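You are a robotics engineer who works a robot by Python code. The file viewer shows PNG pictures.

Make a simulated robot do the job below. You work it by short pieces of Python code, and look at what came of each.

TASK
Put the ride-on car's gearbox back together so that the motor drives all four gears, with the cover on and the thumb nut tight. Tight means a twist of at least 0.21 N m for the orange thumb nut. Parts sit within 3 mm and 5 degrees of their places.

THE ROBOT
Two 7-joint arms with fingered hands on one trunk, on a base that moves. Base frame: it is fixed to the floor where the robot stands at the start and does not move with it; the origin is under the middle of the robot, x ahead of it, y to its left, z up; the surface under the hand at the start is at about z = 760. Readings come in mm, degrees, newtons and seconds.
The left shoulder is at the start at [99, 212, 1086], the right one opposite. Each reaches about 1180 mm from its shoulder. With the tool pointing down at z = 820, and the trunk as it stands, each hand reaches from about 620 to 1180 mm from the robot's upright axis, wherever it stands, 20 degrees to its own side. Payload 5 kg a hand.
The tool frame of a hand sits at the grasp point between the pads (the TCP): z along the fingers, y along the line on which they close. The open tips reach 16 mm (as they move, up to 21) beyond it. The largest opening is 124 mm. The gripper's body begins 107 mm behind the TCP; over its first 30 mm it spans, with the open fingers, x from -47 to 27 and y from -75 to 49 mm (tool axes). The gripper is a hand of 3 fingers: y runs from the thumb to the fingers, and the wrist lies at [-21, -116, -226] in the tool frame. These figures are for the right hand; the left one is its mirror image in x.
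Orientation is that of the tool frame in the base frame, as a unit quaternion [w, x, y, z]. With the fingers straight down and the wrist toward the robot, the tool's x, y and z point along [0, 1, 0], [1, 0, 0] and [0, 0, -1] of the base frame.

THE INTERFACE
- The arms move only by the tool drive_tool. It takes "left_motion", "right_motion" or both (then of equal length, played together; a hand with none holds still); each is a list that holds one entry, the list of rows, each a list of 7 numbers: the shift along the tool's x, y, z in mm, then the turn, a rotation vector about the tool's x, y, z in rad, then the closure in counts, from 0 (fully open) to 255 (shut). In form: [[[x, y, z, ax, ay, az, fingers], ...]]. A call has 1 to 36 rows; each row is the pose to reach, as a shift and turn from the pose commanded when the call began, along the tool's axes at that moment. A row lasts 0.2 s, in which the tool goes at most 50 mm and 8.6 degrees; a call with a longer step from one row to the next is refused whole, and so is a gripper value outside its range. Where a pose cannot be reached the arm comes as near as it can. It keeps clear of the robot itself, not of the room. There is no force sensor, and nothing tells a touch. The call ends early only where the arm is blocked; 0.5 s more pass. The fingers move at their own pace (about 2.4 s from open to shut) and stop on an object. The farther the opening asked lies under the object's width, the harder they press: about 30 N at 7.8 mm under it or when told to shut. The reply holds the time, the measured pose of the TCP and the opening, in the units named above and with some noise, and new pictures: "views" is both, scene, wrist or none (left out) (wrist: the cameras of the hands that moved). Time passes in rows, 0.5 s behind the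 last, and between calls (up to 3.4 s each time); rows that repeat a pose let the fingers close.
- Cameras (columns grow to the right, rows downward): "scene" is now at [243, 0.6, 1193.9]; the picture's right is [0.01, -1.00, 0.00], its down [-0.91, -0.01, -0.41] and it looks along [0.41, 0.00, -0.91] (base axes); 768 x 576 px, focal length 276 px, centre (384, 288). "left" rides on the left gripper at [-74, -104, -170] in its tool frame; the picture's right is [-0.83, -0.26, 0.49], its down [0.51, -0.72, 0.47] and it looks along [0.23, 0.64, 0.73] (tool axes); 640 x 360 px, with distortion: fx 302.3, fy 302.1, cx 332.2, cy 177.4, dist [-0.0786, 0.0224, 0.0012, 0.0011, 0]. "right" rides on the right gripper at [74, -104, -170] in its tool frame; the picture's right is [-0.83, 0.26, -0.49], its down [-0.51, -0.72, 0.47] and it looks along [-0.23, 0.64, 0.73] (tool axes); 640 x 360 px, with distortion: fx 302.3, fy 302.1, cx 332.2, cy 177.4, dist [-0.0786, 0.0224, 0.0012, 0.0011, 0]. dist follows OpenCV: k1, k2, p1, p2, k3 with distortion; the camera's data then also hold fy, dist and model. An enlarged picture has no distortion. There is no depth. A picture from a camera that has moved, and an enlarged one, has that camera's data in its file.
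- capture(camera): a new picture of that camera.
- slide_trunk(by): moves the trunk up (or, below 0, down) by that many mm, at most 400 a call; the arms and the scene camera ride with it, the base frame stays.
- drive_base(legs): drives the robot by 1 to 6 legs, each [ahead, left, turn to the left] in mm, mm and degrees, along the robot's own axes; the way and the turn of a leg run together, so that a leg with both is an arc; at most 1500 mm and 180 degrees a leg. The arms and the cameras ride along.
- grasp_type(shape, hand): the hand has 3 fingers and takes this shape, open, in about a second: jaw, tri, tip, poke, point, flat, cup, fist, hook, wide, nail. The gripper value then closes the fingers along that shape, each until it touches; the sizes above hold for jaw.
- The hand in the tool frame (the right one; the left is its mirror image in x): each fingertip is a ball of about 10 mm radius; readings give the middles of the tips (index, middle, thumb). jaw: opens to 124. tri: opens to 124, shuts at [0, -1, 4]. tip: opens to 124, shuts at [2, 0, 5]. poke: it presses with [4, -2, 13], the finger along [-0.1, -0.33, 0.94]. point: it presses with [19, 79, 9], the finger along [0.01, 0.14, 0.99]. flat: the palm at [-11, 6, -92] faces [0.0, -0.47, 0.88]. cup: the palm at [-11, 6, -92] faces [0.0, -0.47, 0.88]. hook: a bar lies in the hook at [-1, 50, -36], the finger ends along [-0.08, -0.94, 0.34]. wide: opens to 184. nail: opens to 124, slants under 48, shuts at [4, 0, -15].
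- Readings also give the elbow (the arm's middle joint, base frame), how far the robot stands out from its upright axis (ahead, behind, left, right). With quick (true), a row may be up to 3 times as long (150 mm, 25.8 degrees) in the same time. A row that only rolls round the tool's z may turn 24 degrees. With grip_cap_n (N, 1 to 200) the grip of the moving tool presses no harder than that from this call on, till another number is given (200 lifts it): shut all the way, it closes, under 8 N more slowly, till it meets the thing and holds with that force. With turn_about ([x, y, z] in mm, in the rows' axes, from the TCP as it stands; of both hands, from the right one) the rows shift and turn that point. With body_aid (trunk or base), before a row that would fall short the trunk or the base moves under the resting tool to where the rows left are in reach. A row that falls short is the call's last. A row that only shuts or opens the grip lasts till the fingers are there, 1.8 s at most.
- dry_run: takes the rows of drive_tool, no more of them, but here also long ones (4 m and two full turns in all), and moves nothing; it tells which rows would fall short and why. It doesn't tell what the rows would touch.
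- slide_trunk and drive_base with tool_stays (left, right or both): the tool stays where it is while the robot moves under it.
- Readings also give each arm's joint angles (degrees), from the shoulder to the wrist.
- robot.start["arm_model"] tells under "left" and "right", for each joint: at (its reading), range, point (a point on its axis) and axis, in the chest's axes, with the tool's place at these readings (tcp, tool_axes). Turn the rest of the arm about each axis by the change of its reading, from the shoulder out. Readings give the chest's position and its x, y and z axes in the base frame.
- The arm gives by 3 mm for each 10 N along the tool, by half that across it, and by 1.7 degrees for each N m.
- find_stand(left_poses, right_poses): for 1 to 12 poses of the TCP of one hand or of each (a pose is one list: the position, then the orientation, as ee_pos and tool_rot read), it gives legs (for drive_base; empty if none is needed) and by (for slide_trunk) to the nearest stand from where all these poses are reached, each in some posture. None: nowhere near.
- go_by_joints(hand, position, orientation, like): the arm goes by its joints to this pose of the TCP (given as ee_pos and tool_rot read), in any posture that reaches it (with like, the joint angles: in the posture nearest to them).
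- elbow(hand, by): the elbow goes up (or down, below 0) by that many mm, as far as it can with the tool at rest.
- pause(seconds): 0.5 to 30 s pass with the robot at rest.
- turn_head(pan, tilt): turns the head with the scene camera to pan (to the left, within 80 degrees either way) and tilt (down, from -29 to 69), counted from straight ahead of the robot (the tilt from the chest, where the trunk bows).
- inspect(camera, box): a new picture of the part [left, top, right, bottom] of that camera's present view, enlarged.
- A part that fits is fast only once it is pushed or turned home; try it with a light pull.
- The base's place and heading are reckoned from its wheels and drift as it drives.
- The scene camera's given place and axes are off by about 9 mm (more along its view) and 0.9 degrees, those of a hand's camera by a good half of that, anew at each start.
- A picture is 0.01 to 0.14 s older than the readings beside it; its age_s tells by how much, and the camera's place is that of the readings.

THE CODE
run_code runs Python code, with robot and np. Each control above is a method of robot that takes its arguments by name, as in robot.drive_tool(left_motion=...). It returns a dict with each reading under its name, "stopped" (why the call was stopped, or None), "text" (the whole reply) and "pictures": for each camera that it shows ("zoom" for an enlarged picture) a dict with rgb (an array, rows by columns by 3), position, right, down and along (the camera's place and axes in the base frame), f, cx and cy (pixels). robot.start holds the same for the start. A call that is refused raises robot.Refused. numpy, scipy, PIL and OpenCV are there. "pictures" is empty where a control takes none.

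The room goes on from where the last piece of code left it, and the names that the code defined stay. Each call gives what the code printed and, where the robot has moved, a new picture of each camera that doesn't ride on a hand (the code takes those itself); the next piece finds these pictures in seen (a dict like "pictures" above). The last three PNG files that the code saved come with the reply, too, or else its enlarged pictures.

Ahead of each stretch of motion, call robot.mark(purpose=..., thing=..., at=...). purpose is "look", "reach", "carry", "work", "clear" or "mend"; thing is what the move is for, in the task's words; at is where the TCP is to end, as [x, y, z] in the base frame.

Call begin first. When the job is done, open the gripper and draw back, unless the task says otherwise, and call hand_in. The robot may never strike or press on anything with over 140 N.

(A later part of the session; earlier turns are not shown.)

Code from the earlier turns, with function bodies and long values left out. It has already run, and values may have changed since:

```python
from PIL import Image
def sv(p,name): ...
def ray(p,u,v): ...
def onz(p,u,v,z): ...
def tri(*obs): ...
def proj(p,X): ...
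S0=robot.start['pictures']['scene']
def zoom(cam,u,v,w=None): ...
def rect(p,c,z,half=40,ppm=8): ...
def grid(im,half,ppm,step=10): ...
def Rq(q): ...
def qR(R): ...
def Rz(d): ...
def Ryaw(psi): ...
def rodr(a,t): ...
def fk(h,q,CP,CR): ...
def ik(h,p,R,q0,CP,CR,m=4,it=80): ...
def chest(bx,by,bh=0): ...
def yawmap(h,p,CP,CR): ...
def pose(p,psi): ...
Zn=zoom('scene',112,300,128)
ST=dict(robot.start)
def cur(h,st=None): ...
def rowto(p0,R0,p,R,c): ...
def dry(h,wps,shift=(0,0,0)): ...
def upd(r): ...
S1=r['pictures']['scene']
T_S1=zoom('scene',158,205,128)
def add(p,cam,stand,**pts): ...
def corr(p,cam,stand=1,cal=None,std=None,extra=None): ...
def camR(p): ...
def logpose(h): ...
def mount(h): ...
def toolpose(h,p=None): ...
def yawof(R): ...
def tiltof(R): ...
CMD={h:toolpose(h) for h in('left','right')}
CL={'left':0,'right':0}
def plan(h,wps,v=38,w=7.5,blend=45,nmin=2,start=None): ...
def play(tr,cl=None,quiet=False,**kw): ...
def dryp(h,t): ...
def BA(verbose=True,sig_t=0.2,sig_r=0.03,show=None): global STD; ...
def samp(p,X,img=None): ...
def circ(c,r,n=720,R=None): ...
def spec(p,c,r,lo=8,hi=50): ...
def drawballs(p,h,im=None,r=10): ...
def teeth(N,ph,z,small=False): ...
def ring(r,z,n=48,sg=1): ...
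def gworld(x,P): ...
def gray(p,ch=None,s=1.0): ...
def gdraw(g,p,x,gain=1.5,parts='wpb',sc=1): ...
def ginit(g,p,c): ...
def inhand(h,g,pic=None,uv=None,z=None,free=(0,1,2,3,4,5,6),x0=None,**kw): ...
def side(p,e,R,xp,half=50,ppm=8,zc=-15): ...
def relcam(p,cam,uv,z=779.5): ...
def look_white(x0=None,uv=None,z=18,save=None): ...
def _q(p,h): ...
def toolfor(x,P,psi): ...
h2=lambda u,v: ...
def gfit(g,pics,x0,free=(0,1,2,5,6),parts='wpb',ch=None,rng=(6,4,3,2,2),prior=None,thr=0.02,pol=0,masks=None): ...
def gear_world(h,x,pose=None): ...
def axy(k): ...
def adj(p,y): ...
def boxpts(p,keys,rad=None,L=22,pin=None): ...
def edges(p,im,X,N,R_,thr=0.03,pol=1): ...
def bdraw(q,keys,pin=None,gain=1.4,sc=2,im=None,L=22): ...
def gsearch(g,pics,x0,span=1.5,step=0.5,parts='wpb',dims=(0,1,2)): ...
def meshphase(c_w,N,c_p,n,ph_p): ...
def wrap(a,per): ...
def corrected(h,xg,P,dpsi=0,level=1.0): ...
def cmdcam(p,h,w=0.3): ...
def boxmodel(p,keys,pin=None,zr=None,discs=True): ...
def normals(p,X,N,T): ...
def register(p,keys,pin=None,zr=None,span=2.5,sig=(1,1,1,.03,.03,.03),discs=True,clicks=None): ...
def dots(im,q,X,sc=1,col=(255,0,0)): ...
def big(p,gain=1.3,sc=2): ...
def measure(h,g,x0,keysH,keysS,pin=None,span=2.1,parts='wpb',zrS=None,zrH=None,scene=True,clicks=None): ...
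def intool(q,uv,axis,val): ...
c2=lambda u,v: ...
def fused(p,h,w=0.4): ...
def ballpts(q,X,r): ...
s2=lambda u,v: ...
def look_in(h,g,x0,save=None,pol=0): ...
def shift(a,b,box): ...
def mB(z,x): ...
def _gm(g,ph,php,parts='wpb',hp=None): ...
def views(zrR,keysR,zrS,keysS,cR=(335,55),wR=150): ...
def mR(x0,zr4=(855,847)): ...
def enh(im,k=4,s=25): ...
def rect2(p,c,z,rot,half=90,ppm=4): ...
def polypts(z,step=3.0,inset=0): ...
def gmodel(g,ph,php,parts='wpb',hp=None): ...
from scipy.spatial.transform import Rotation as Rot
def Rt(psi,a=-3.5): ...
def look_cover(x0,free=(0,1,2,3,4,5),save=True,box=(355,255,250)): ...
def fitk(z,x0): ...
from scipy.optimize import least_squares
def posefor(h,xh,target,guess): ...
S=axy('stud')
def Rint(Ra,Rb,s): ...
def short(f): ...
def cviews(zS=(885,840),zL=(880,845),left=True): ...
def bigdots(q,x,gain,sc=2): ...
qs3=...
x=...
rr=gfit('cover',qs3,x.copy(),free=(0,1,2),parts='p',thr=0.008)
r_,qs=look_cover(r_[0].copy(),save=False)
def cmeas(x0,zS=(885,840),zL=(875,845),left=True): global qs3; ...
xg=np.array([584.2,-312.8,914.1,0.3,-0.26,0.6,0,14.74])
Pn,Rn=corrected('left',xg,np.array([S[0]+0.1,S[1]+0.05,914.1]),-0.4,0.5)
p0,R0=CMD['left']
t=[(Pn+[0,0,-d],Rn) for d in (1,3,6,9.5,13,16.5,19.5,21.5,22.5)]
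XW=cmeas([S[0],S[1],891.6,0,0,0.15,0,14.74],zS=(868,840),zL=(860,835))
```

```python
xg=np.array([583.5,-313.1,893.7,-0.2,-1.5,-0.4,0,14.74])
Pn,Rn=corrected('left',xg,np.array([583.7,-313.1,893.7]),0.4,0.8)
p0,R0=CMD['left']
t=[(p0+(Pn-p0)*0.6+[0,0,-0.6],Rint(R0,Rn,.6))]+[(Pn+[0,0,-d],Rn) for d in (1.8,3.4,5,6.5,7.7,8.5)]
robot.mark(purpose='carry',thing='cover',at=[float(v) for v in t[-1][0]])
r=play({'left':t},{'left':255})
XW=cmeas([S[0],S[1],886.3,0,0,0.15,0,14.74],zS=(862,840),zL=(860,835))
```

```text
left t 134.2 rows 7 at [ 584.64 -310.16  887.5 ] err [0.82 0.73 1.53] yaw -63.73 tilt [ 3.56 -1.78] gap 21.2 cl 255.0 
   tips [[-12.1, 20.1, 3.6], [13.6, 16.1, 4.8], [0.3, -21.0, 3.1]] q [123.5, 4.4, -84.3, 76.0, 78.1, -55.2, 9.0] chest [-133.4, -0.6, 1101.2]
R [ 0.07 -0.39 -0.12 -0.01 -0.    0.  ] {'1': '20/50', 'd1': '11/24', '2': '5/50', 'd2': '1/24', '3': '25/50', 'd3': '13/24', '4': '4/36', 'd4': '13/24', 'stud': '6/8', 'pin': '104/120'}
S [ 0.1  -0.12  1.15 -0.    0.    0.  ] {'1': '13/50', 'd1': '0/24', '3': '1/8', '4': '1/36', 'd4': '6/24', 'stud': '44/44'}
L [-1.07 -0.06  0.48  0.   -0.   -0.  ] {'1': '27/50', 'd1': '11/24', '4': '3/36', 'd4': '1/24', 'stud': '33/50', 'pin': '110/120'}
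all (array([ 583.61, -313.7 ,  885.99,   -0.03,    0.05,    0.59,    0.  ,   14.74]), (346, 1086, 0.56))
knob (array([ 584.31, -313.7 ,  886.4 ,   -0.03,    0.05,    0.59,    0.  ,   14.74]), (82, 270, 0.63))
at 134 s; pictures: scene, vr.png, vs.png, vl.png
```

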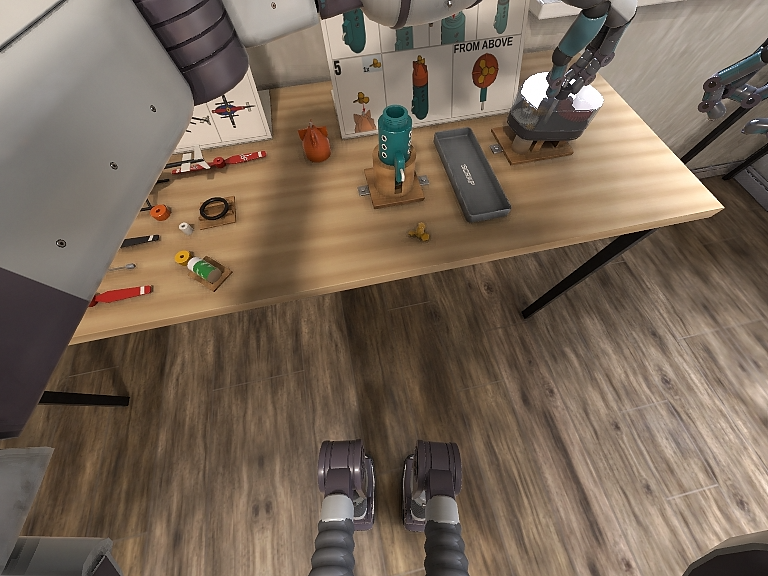

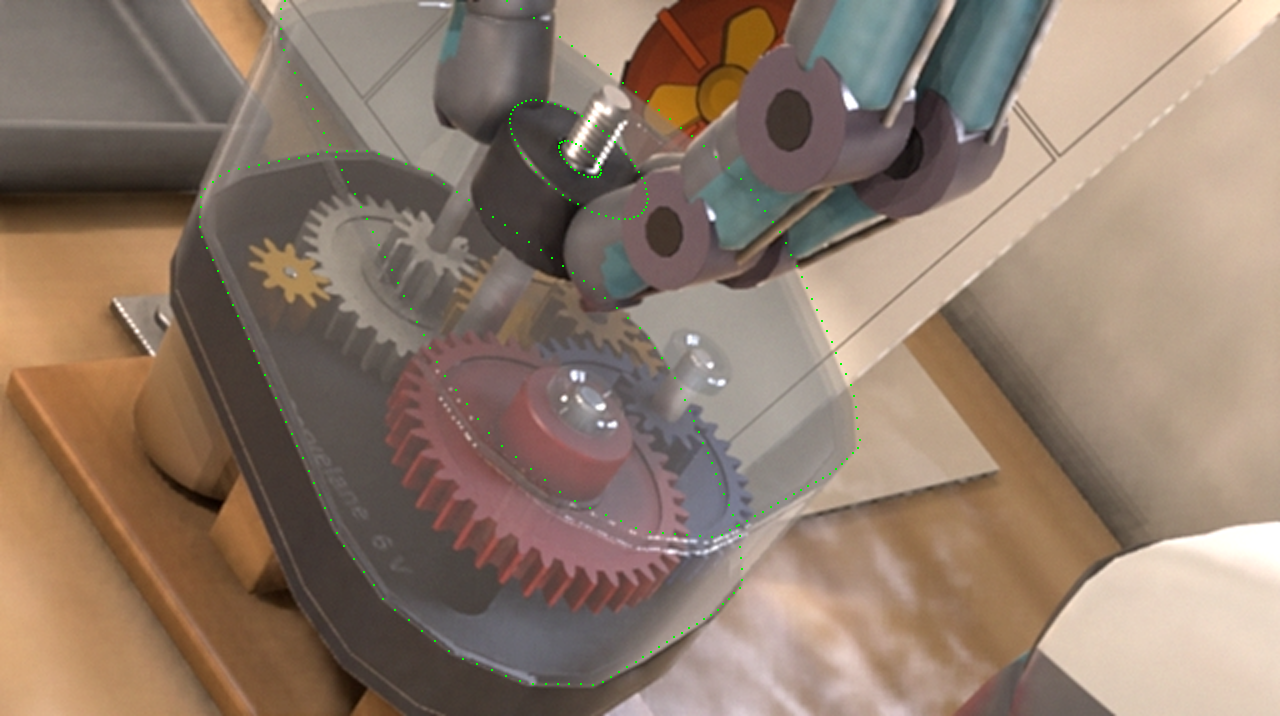

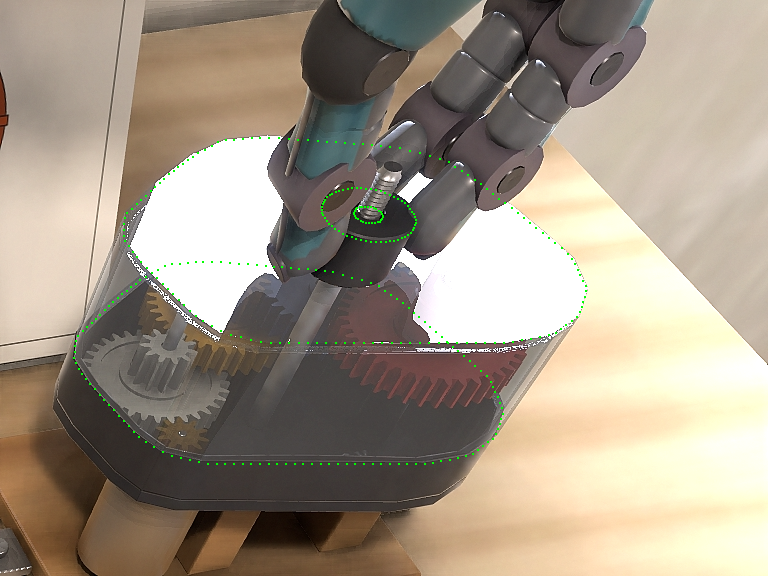

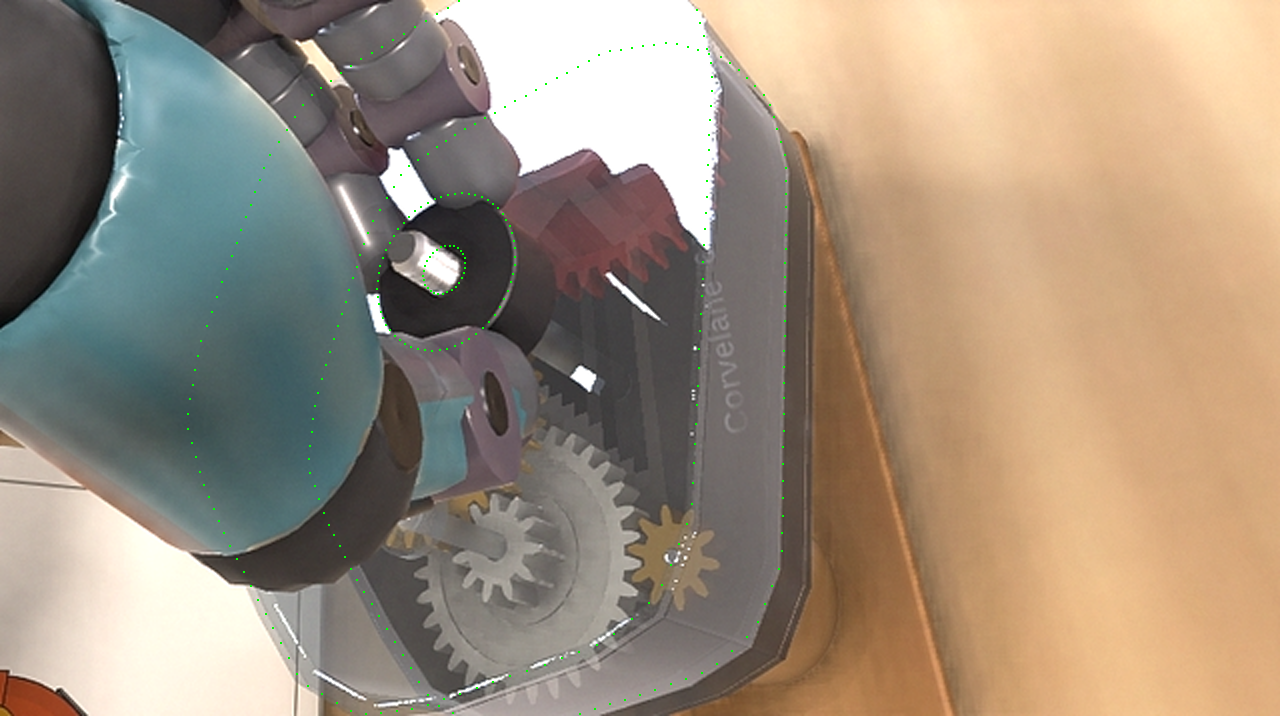

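```python
a=zoom('right',335,92,110); Image.fromarray(np.array(big(a,1.8,2))).save('a.png')
b=zoom('scene',548,122,96); Image.fromarray(np.array(big(b,1.8,1))).save('b.png')
c=zoom('scene',160,212,64); sv(c,'c.png'); ZN2=c
```

```text
at 134 s; pictures: a.png, b.png, c.png
```

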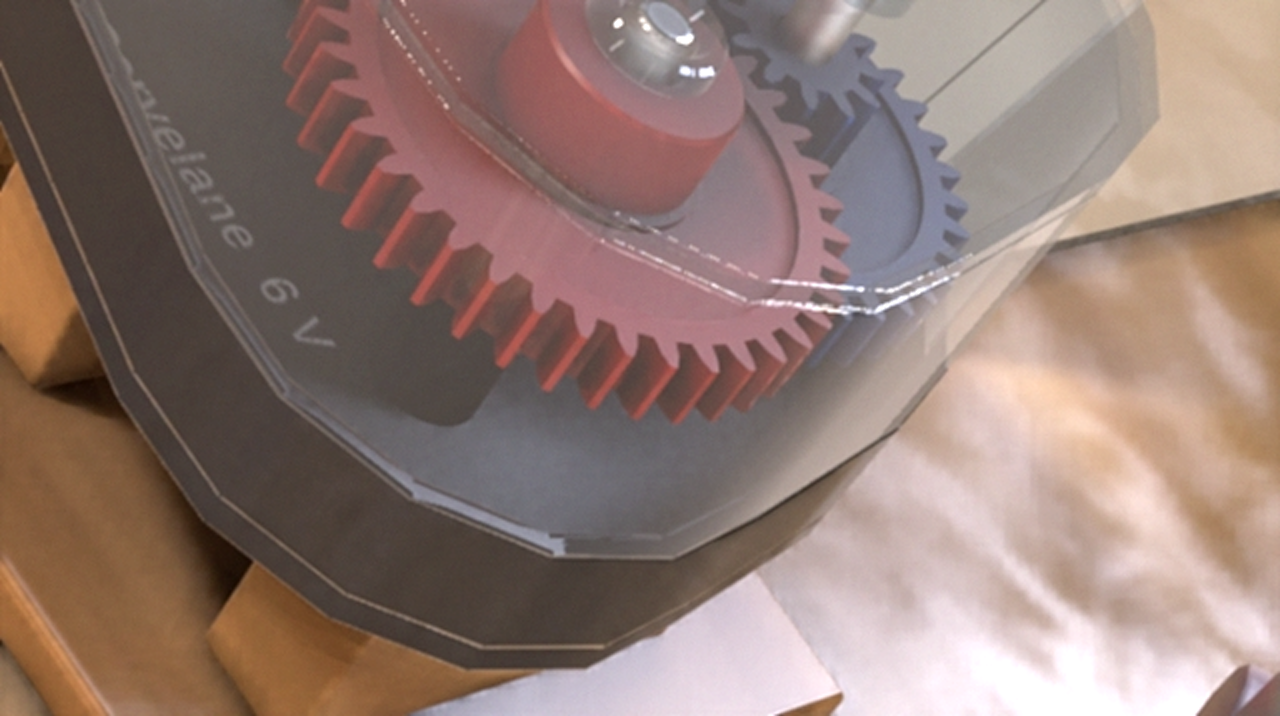

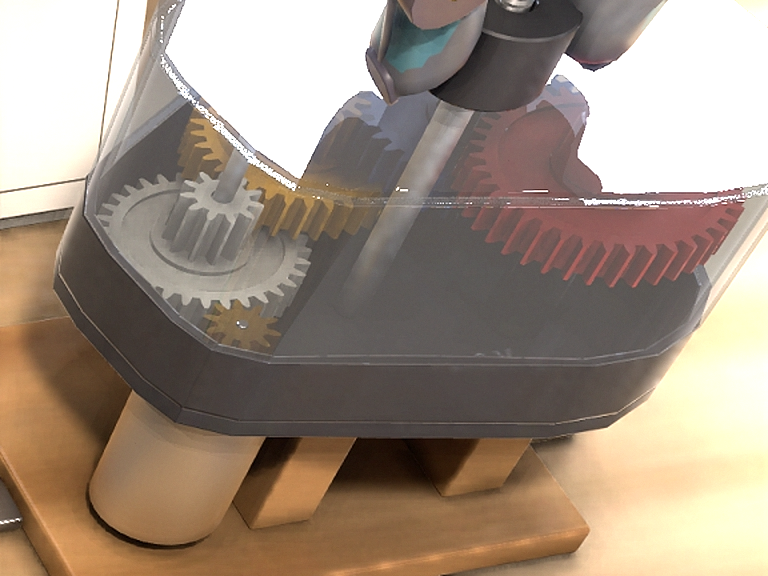

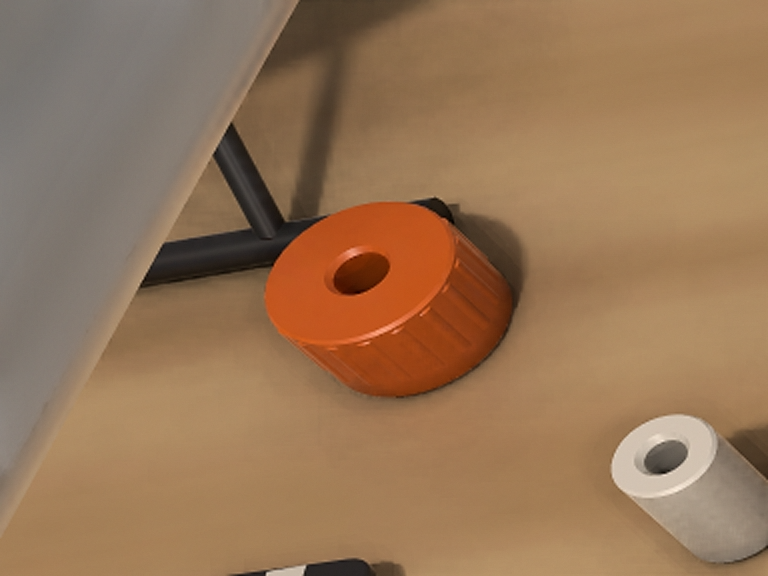

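```python
pp=[(k,v['rgb'].shape,np.round(v['position']),round(v['f'])) for k,v in globals().items() if isinstance(v,dict) and 'rgb' in v and 'position' in v]
N0=np.array([389.5,459.2,772.7])
for k,sh,pos,f in pp:
    p=globals()[k]
    d=N0-p['position']
    if d@p['along']>0:
        u=proj(p,N0)[0]
        if 0<u[0]<sh[1] and 0<u[1]<sh[0]: print(k,sh,pos,f,np.round(u))
sv(T_S1,'a.png');sv(Zn,'b.png')
```

```text
s (576, 768, 3) [ 243.    1. 1194.] 276 [101. 310.]
S0 (576, 768, 3) [ 243.    1. 1194.] 276 [101. 310.]
c (576, 768, 3) [  27.    2. 1197.] 3307 [289. 217.]
Zn (576, 768, 3) [ 243.    1. 1194.] 1654 [320. 351.]
S1 (576, 768, 3) [  29.    2. 1194.] 276 [150. 205.]
T_S1 (576, 768, 3) [  28.    2. 1194.] 1654 [339. 290.]
ZN2 (576, 768, 3) [  27.    2. 1197.] 3307 [289. 217.]
at 134 s; pictures: a.png, b.png
```

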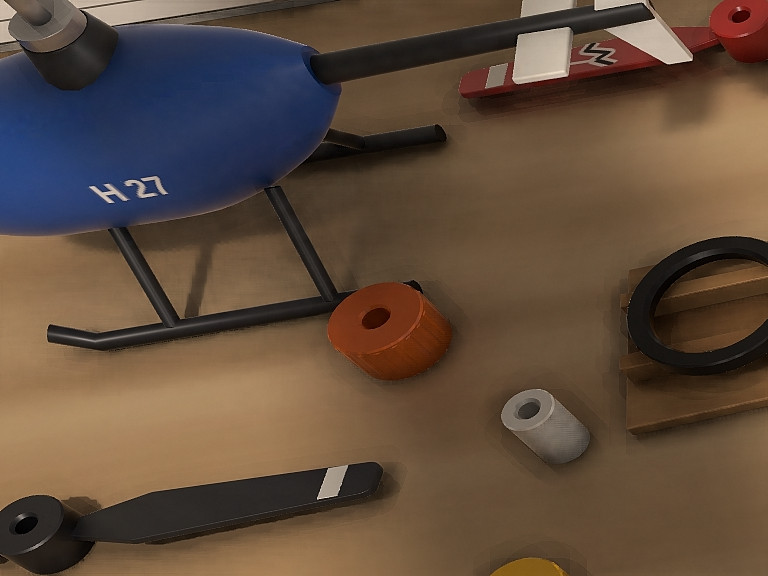

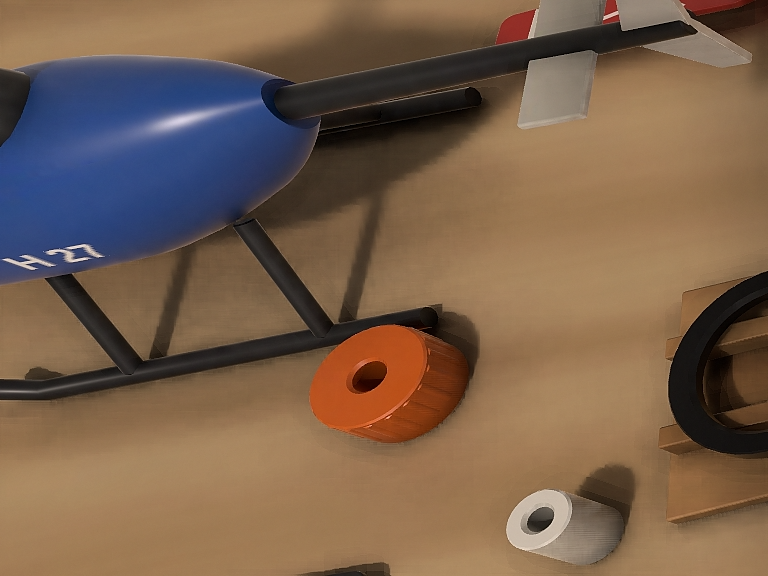

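```python
qa=corr(Zn,'scene',0);qb=corr(T_S1,'scene',1)
pts={'stabA':((519,128),(514,81)),'stabB':((586,117),(569,75)),'boom':((280,103),(315,68)),'strutTop':((243,222),(270,188)),'foot':((325,333),(332,297)),'foot2':((133,368),(173,322)),'H':((24,263),(104,194)),'7':((95,252),(158,186)),'board':((668,522),(629,434)),'nut':((367,374),(375,317)),'cap':((540,518),(528,409)),'skidend':((435,317),(420,288)),'tailfin':((750,57),(690,57))}
HP={}
for k,(a,b) in pts.items():
    res_=tri((qa,*a),(qb,*b)); HP[k]=np.array(res_[0] if isinstance(res_,tuple) else res_)
    d=HP[k][:3]-np.array([389.5,459.2,760]); R=Ryaw(-77)
    print(k,res_,' tool x,y,h',np.round([d@R[:,0],d@R[:,1],d[2]],1))
```

```text
stabA (array([438.86, 393.66, 823.34]), [0.0, 0.0])  tool x,y,h [33.4 75.  63.3]
stabB (array([442.63, 378.49, 822.3 ]), [0.1, 0.1])  tool x,y,h [33.6 90.6 62.3]
boom (array([446.54, 460.55, 821.62]), [0.2, 0.2])  tool x,y,h [55.9 11.5 61.6]
strutTop (array([426.47, 491.63, 791.51]), [0.2, 0.2])  tool x,y,h [ 43.3 -23.3  31.5]
foot (array([404.41, 483.96, 765.47]), [0.0, 0.0])  tool x,y,h [ 20.1 -20.8   5.5]
foot2 (array([393.69, 533.15, 765.53]), [0.1, 0.1])  tool x,y,h [ 20.7 -71.1   5.5]
H (array([406.7 , 521.52, 809.09]), [0.1, 0.1])  tool x,y,h [ 30.8 -56.9  49.1]
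7 (array([410.26, 506.03, 808.51]), [0.5, 0.5])  tool x,y,h [ 30.8 -41.   48.5]
board (array([353.57, 372.69, 759.9 ]), [0.3, 0.3])  tool x,y,h [-54.5  76.2  -0.1]
nut (array([390.09, 458.93, 772.56]), [0.1, 0.1])  tool x,y,h [ 0.5  0.4 12.6]
cap (array([350.18, 392.41, 776.82]), [0.1, 0.1])  tool x,y,h [-53.3  56.2  16.8]
skidend (array([410.51, 458.12, 762.79]), [0.3, 0.3])  tool x,y,h [20.2  5.8  2.8]
tailfin (array([471.55, 359.75, 803.35]), [0.2, 0.2])  tool x,y,h [ 57.6 115.4  43.3]
at 134 s; pictures: none, as the robot has not moved
```

```python
ims=[]
for p,st in ((S0,0),(S1,1)):
    q=corr(p,'scene',st)
    u=proj(q,np.array([432,509,849.]))[0];print(u,[np.round(proj(q,np.array([432,509,z]))[0],1) for z in (860,870,880,890)])
    x0=int(max(u[0]-40,0));y0=int(u[1]-50)
    ims.append(np.array(Image.fromarray(p['rgb'][y0:y0+90,x0:x0+100]).resize((600,540),Image.BICUBIC)));print(x0,y0)
Image.fromarray(np.hstack(ims)).save('a.png')
M0=np.array([432,509,860.])
for k,sh,pos,f in pp:
    p=globals()[k]
    d=M0-p['position']
    if d@p['along']>0:
        u=proj(p,M0)[0]
        if 0<u[0]<sh[1] and 0<u[1]<sh[0]: print(k,sh,pos,f,np.round(u))
```

```text
[ 38.78 268.77] [array([ 29.7, 265. ]), array([ 21.1, 261.4]), array([ 12. , 257.6]), array([  2.5, 253.6])]
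0 218
[103.48 161.74] [array([ 97.5, 156.4]), array([ 91.8, 151.4]), array([ 85.9, 146.2]), array([ 79.8, 140.7])]
63 111
s (576, 768, 3) [ 243.    1. 1194.] 276 [ 20. 260.]
S0 (576, 768, 3) [ 243.    1. 1194.] 276 [ 20. 260.]
Traceback (most recent call last):
  File "code119", line 11, in <module>
    d=M0-p['position']
         ~^^^^^^^^^^^^
TypeError: tuple indices must be integers or slices, not str
at 134 s; pictures: a.png
```

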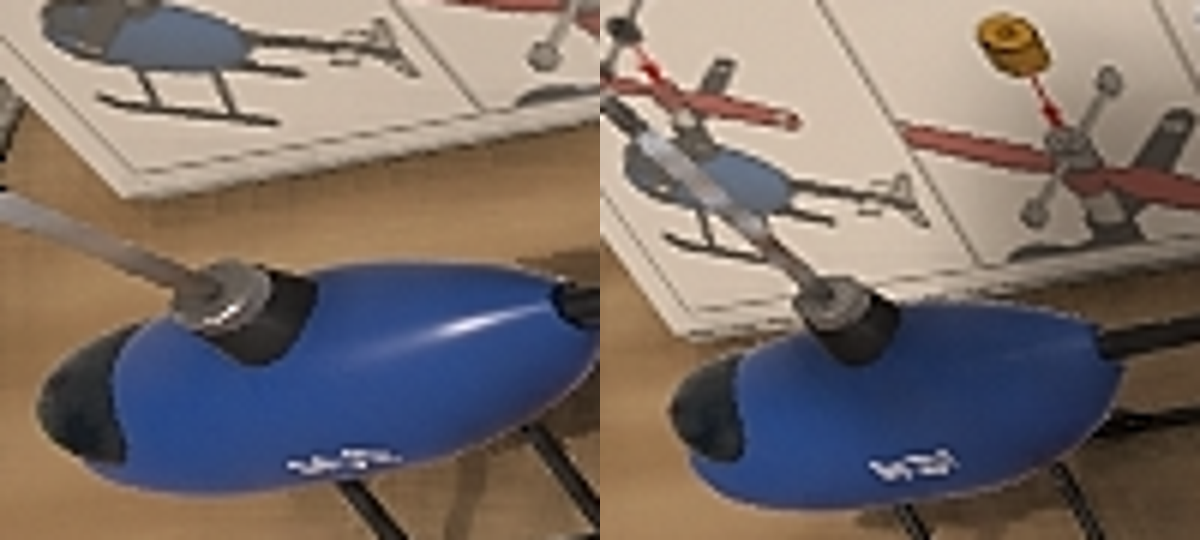

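```python
Image.fromarray(S1['rgb'][90:190,30:150]).resize((960,800),Image.BICUBIC).save('a.png')
q=corr(S1,'scene',1)
print([(z,np.round((proj(q,np.array([432,509,z]))[0]-[30,90])*8)) for z in (849,880,900,920,940)])
def Rl(psi,b=10): return Ryaw(psi)@Rot.from_rotvec([0,np.radians(b),0]).as_matrix()
RN_=Rl(-68)
Nn=np.array([389.8,459.1,760.])
# nail line point in tool: (-2.3,-0.7,-5.2)
Pf=Nn+[0,0,0.8]-RN_@np.array([-2.3,-0.7,-5.2]);Phov=Pf-RN_[:,2]*85
print(Pf,Phov)
p0,R0=CMD['left']
Pup=p0+[0,0,45]
tA=plan('left',[(np.array([560,-260,965.]),R0),(np.array([440,0,985.]),Rint(R0,RN_,.5)),(np.array([358,290,920.]),RN_),(Phov,RN_)],v=42,start=(Pup,R0))
print(len(tA));print(np.round([a[0] for a in tA]))
dryp('left',[(Pup,R0)]+tA+[(Phov+(Pf-Phov)*s,RN_) for s in (.33,.66,1)])
```

```text
[(849, array([588., 574.])), (880, array([448., 449.])), (900, array([347., 360.])), (920, array([239., 264.])), (940, array([120., 158.]))]
[393.   459.64 756.08] [379.31 454.11 839.79]
23
[[ 579. -300.  938.]
 [ 569. -280.  952.]
 [ 554. -246.  965.]
 [ 537. -210.  969.]
 [ 520. -174.  972.]
 [ 503. -137.  974.]
 [ 487. -101.  977.]
 [ 470.  -64.  980.]
 [ 453.  -28.  983.]
 [ 439.    9.  981.]
 [ 427.   47.  975.]
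 [ 416.   85.  966.]
 [ 405.  122.  958.]
 [ 395.  160.  949.]
 [ 384.  198.  941.]
 [ 373.  236.  932.]
 [ 364.  274.  923.]
 [ 362.  310.  909.]
 [ 365.  346.  892.]
 [ 370.  382.  875.]
 [ 375.  418.  857.]
 [ 378.  442.  846.]
 [ 379.  454.  840.]]
dry 27 every row is in reach
at 134 s; pictures: scene, a.png
```

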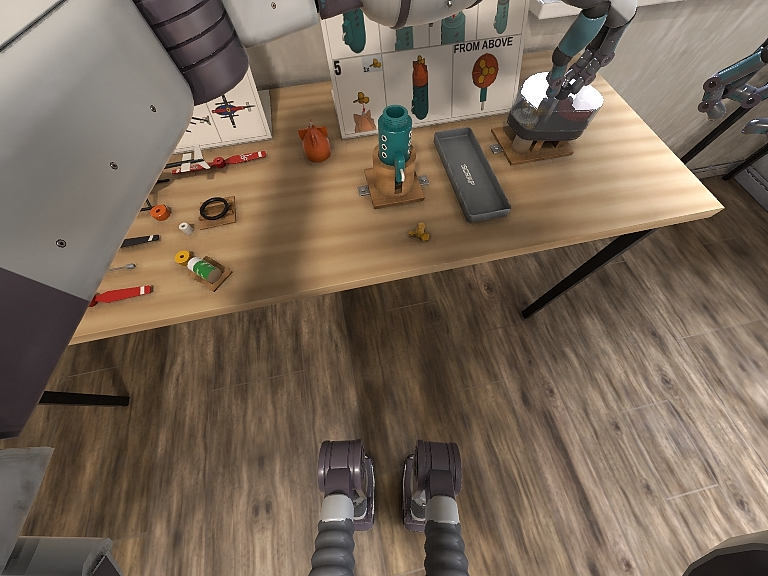

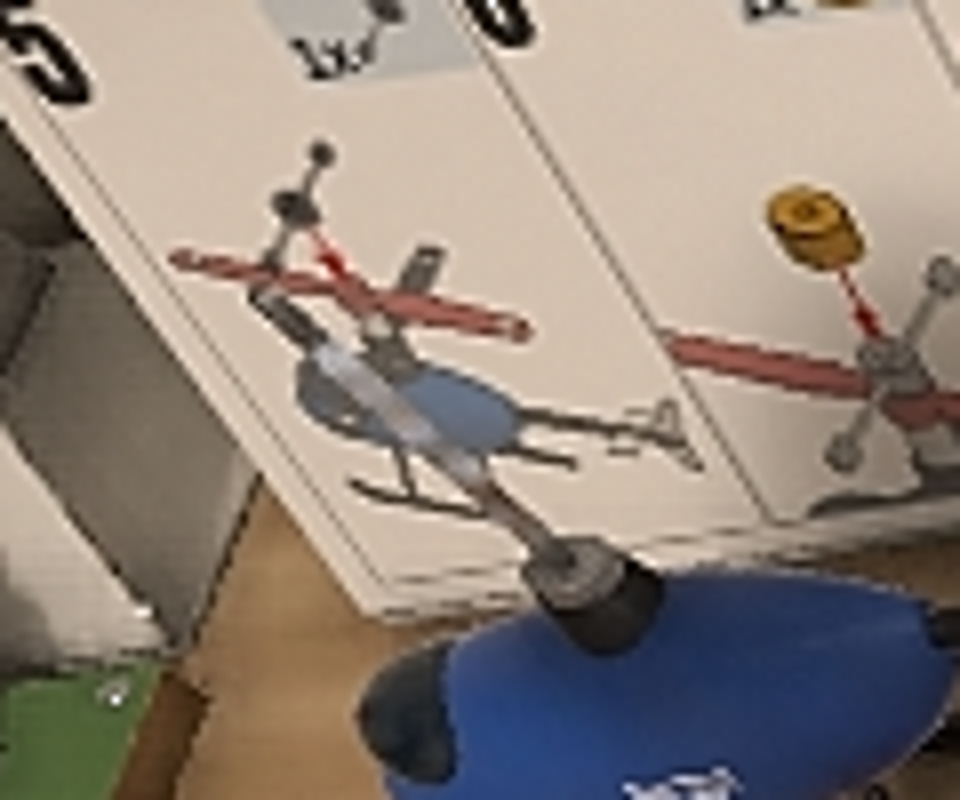

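```python
p0,R0=CMD['left']
Pup=p0+[0,0,52]
robot.mark(purpose='clear',thing='cover',at=[float(v) for v in Pup])
t=[(p0,R0),(p0+[0,0,2],R0),(p0+[0,0,10],R0),(p0+[0,0,28],R0),(p0+[0,0,45],R0),(Pup,R0)]
r=play({'left':t},{'left':[160,150,135,120,105,100]})
robot.mark(purpose='reach',thing='orange thumb nut',at=[float(v) for v in Pf])
r=robot.grasp_type(shape='nail',hand='left');upd(r);CL['left']=0
print(r['stopped'],ST['left_shape'],ST['left_finger_gap'],ST['left_ee_pos'])
tA=plan('left',[(np.array([560,-260,968.]),R0),(np.array([440,0,985.]),Rint(R0,RN_,.5)),(np.array([358,290,920.]),RN_),(Phov,RN_)],v=42)
n=len(tA)
cl=[min(172,172*(i+1)/12) for i in range(n)]
if dryp('left',tA):
    r=play({'left':tA},{'left':cl})
L23=robot.capture(camera='left')['pictures']['left'];sv(L23,'l.png')
u=proj(cmdcam(L23,'left'),np.array([389.8,459.1,770]))[0];print(u)
ZN3=zoom('left',u[0],u[1],110);sv(ZN3,'zn.png')
zr=zoom('right',335,55,150);Image.fromarray(np.array(big(zr,1.6,2))).save('zr.png');ZCOV=zr
```

```text
left t 136.8 rows 6 at [ 583.37 -309.95  938.67] err [-0.45  0.93  0.7 ] yaw -63.64 tilt [ 3.2  -1.38] gap 72.6 cl 100.0 
   tips [[-11.6, 46.5, 4.9], [12.2, 47.0, 5.3], [0.4, -48.0, 3.2]] q [126.2, 3.9, -81.4, 75.3, 80.4, -59.4, 8.3] chest [-133.0, -0.7, 1101.1]
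None nail 122.1 [582.6, -309.0, 938.1]
dry 23 every row is in reach
left t 142.9 rows 23 at [377.61 453.22 840.38] err [-1.71 -0.89  0.6 ] yaw -67.97 tilt [9.11 3.78] gap 40.8 cl 172.0 
   tips [[-3.5, 30.0, -15.4], [13.5, -3.8, -56.5], [-2.5, -31.3, -16.1]] q [110.9, 92.6, -77.5, 115.6, 112.8, -56.0, -56.1] chest [-132.9, 1.2, 1097.0]
[375.39 270.41]
at 143 s; pictures: scene, l.png, zn.png, zr.png
```

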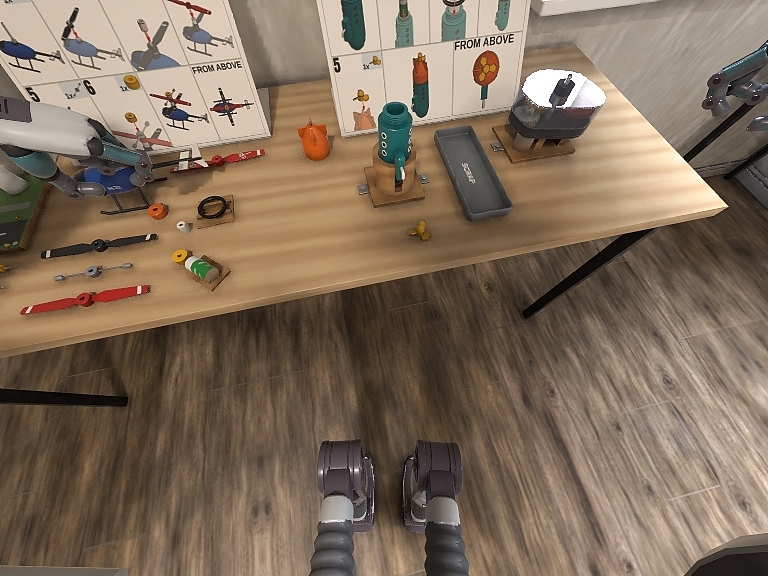

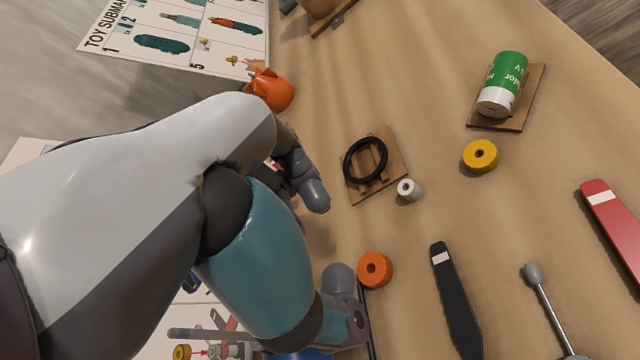

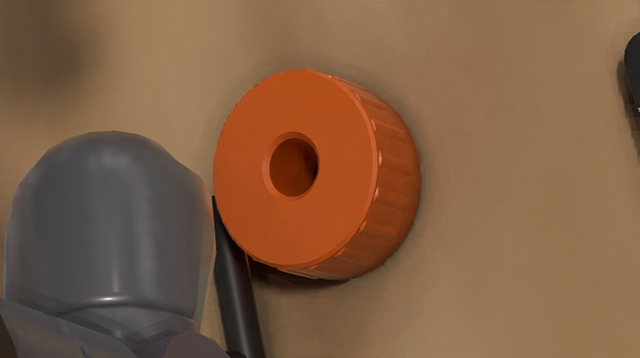

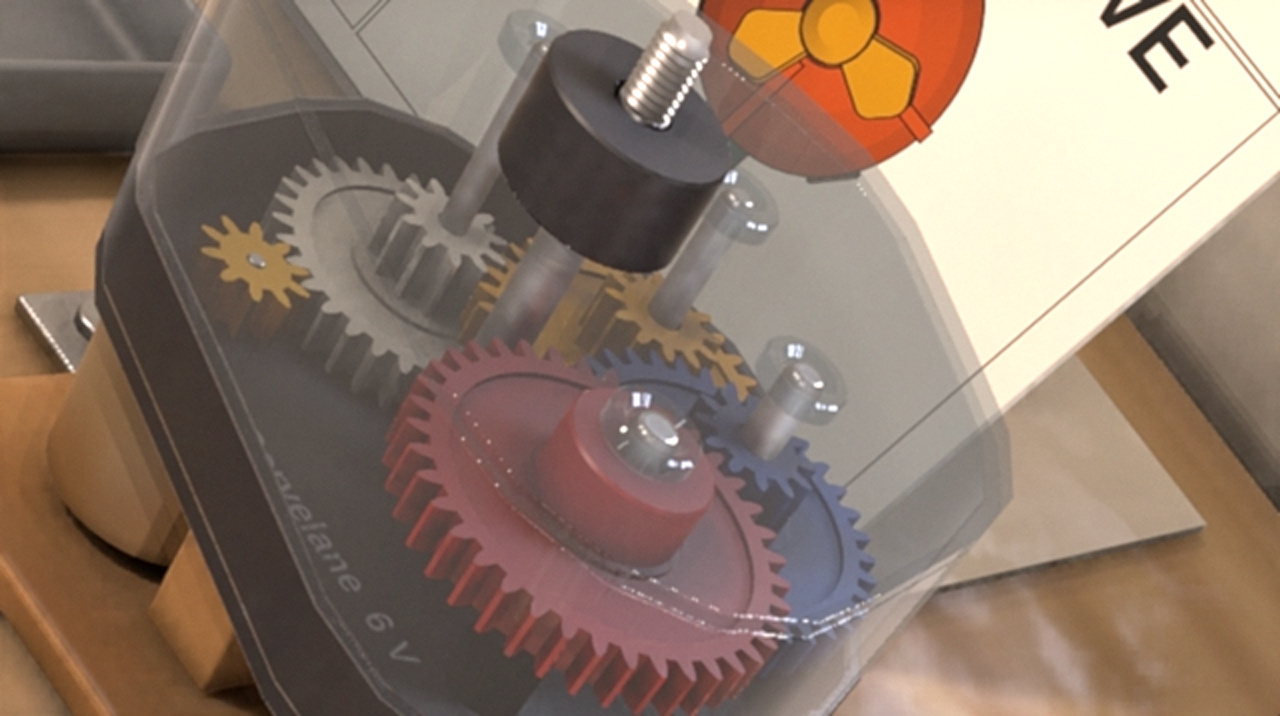

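```python
from scipy.ndimage import map_coordinates, gaussian_filter
def orange(p):
    a=p['rgb'].astype(float)+3
    return gaussian_filter((a[...,0]-a[...,1])/(a[...,0]+a[...,1]),0.7)
def Rnut(x): return Rot.from_rotvec(np.radians([x[3],x[4],0])).as_matrix()
NR,NH,NB=15.0,14.0,4.2
def nutpts(q,x,R=None,H=None,B=None):
    R=R or NR;H=H or NH;B=B or NB
    M=Rnut(x);c=np.array(x[:3]);ax=M[:,2]
    a=np.arange(72)*np.pi/36;e=(M@np.array([np.cos(a),np.sin(a),0*a])).T
    v=q['position']-c
    out=[]
    # silhouettes: far top rim, near bottom rim, side lines
    top=c+e*(R-0.25)-ax*0.25; bot=c+e*(R-0.25)-ax*(H-0.25)
    ft=((q['position']-top)*e).sum(1)<-0.03*np.linalg.norm(v)
    fb=((q['position']-bot)*e).sum(1)>0.03*np.linalg.norm(v)
    return top,bot,e,ft,fb,c+e*B-ax*0.8,ax
def nutfit(qs,x0,free=(0,1,2),dims=False,rng=(12,6,3,2),show=False):
    x=np.array(list(x0[:5])+[NR,NH],float);free=list(free)+([5,6] if dims else [])
    O=[orange(q) for q in qs];G=[gaussian_filter(q['rgb'].astype(float).mean(2)/255,0.7) for q in qs]
    def geo(q,x,sel=None):
        top,bot,e,ft,fb,bore,ax=nutpts(q,x,x[5],x[6])
        if sel is None: sel=(ft,fb)
        P=np.vstack([top[sel[0]],bot[sel[1]]]);E=np.vstack([e[sel[0]],e[sel[1]]])
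        T=np.cross(ax,E);uv=proj(q,P);t=proj(q,P+0.1*T)-uv;t/=np.linalg.norm(t,axis=1)[:,None]
        n=np.c_[t[:,1],-t[:,0]];cc=proj(q,np.array(x[:3])-ax*x[6]/2)[0]
        n*=np.sign(((uv-cc)*n).sum(1))[:,None]
        return uv,n,sel
    for R_ in rng:
        obs=[]
        for q,o in zip(qs,O):
            uv,n,sel=geo(q,x);s=np.arange(-R_-1,R_+1.01,0.25)
            Q=uv[:,None]+s[None,:,None]*n[:,None]
            I=map_coordinates(o,[Q[...,1],Q[...,0]],order=1,mode='nearest');D=I[:,:-8]-I[:,8:];sm=s[4:-4]
            k=D.argmax(1);ok=(D.max(1)>0.05)&(k>0)&(k<len(sm)-1)&(I[np.arange(len(k)),k]>0.3)
            obs.append((sel,uv+sm[k][:,None]*n,n,ok))
        def f(v):
            y=x.copy();y[free]=v;r=[]
            for q,(sel,m,n,ok) in zip(qs,obs):
                uv=geo(q,y,sel)[0];r.append((((uv-m)*n).sum(1))[ok])
            return np.concatenate(r+[0.02*(v-x[free])])
        s_=least_squares(f,x[free],loss='cauchy',f_scale=0.7);x[free]=s_.x
    r=f(x[free])
    return x,(int((abs(r)<1).sum()),len(r),round(float(np.median(abs(r))),2))
def nutdraw(q,x,gain=1.4,sc=2):
    im=np.array(big(q,gain,sc));top,bot,e,ft,fb,bore,ax=nutpts(q,x,x[5],x[6])
    for P,col in((top,(0,255,0)),(bot[fb],(0,255,255)),(bore,(0,0,255))):
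        for u in proj(q,P):
            i,j=int(round((u[1]+.5)*sc-.5)),int(round((u[0]+.5)*sc-.5))
            if 0<=i<im.shape[0]-1 and 0<=j<im.shape[1]-1: im[i:i+2,j:j+2]=col
    return im
ql=cmdcam(ZN3,'left');qs_=corr(zoom('scene',157,211,64),'scene')
x0=[389.8,459.1,773,0,0]
print(nutfit([ql],x0,free=(0,1)),nutfit([qs_],x0,free=(0,1)),nutfit([qa],x0,free=(0,1)))
print('dims',nutfit([ql],x0,free=(0,1),dims=True),nutfit([qs_],x0,free=(0,1),dims=True),nutfit([qa],x0,free=(0,1),dims=True))
xn,i_=nutfit([ql,qs_],x0,dims=True);print(xn,i_)
Image.fromarray(nutdraw(ql,xn)).save('a.png');Image.fromarray(nutdraw(qs_,xn,1.2,1)).save('b.png')
```

```text
(array([392.99, 457.38, 773.  ,   0.  ,   0.  ,  15.  ,  14.  ]), (39, 42, 0.31)) (array([389.83, 458.78, 773.  ,   0.  ,   0.  ,  15.  ,  14.  ]), (40, 44, 0.28)) (array([389.78, 458.68, 773.  ,   0.  ,   0.  ,  15.  ,  14.  ]), (54, 62, 0.26))
dims (array([392.8 , 457.76, 773.  ,   0.  ,   0.  ,  15.4 ,  12.77]), (53, 60, 0.26)) (array([389.74, 458.68, 773.  ,   0.  ,   0.  ,  15.06,  13.77]), (42, 44, 0.25)) (array([389.82, 458.31, 773.  ,   0.  ,   0.  ,  15.3 ,  13.32]), (58, 62, 0.24))
[390.11 459.14 772.55   0.     0.    15.09  13.76] (48, 50, 0.25)
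at 143 s; pictures: a.png, b.png
```

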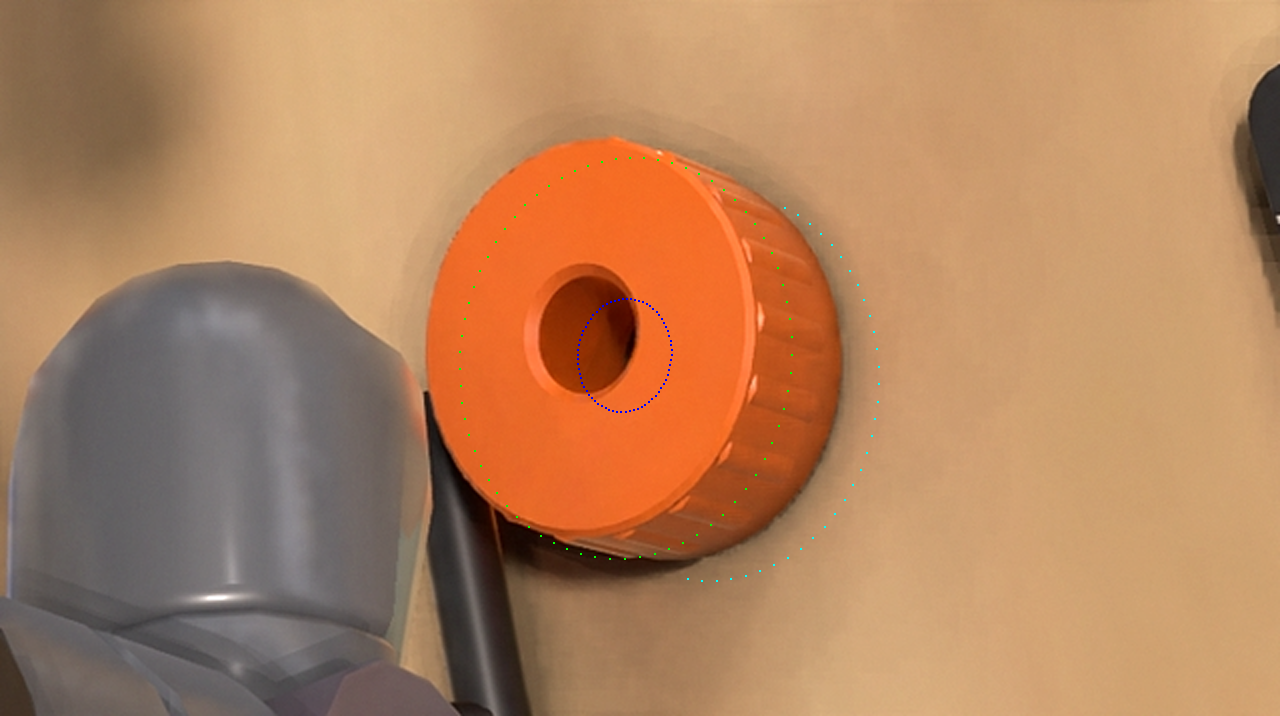

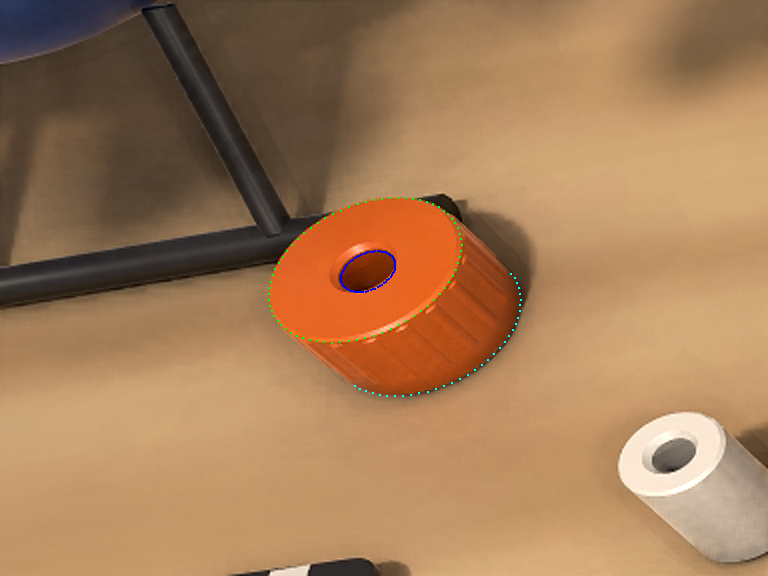

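```python
NR,NH=15.15,13.5
print(nutfit([ql],[393,457.4,773,0,0],free=(0,1,2)), nutfit([corr(ZN3,'left')],[391,457.4,773,0,0],free=(0,1)))
Nn=np.array([392.0,457.8,760.])
Pf=Nn+[0,0,0.8]-RN_@np.array([-2.3,-0.7,-5.2]);P1=Pf+[0,0,6]
t=plan('left',[(P1,RN_)],v=14,nmin=5);print(len(t))
robot.mark(purpose='reach',thing='orange thumb nut',at=[float(v) for v in Pf])
r=play({'left':t},{'left':172})
L24=robot.capture(camera='left')['pictures']['left'];sv(L24,'l.png')
u=proj(cmdcam(L24,'left'),np.array([392,457.8,768]))[0];print(u)
ZN4=zoom('left',u[0],u[1],130)
ql=cmdcam(ZN4,'left')
xn,i_=nutfit([ql],[392,457.8,773,0,0],free=(0,1),rng=(20,12,6,3,2));print(xn,i_)
xn,i_=nutfit([ql],xn,free=(0,1,2));print(xn,i_)
Image.fromarray(nutdraw(ql,xn)).save('a.png')
zs=zoom('scene',150,200,96);sv(zs,'zs.png')
```

```text
(array([392.51, 457.73, 773.69,   0.  ,   0.  ,  15.15,  13.5 ]), (43, 50, 0.16)) (array([392.39, 456.54, 773.  ,   0.  ,   0.  ,  15.15,  13.5 ]), (40, 43, 0.43))
8
left t 144.9 rows 8 at [395.8  458.53 762.05] err [ 0.6   0.19 -0.02] yaw -68.02 tilt [9.13 3.82] gap 40.8 cl 172.0 
   tips [[-3.5, 30.0, -15.4], [13.5, -3.8, -56.5], [-2.5, -31.3, -16.1]] q [104.8, 89.5, -80.5, 111.6, 111.7, -48.9, -61.1] chest [-132.9, 1.3, 1097.0]
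[333.7  241.33]
[391.58 455.39 773.     0.     0.    15.15  13.5 ] (35, 43, 0.51)
[390.37 456.18 774.43   0.     0.    15.15  13.5 ] (35, 46, 0.25)
at 145 s; pictures: scene, l.png, a.png, zs.png
```

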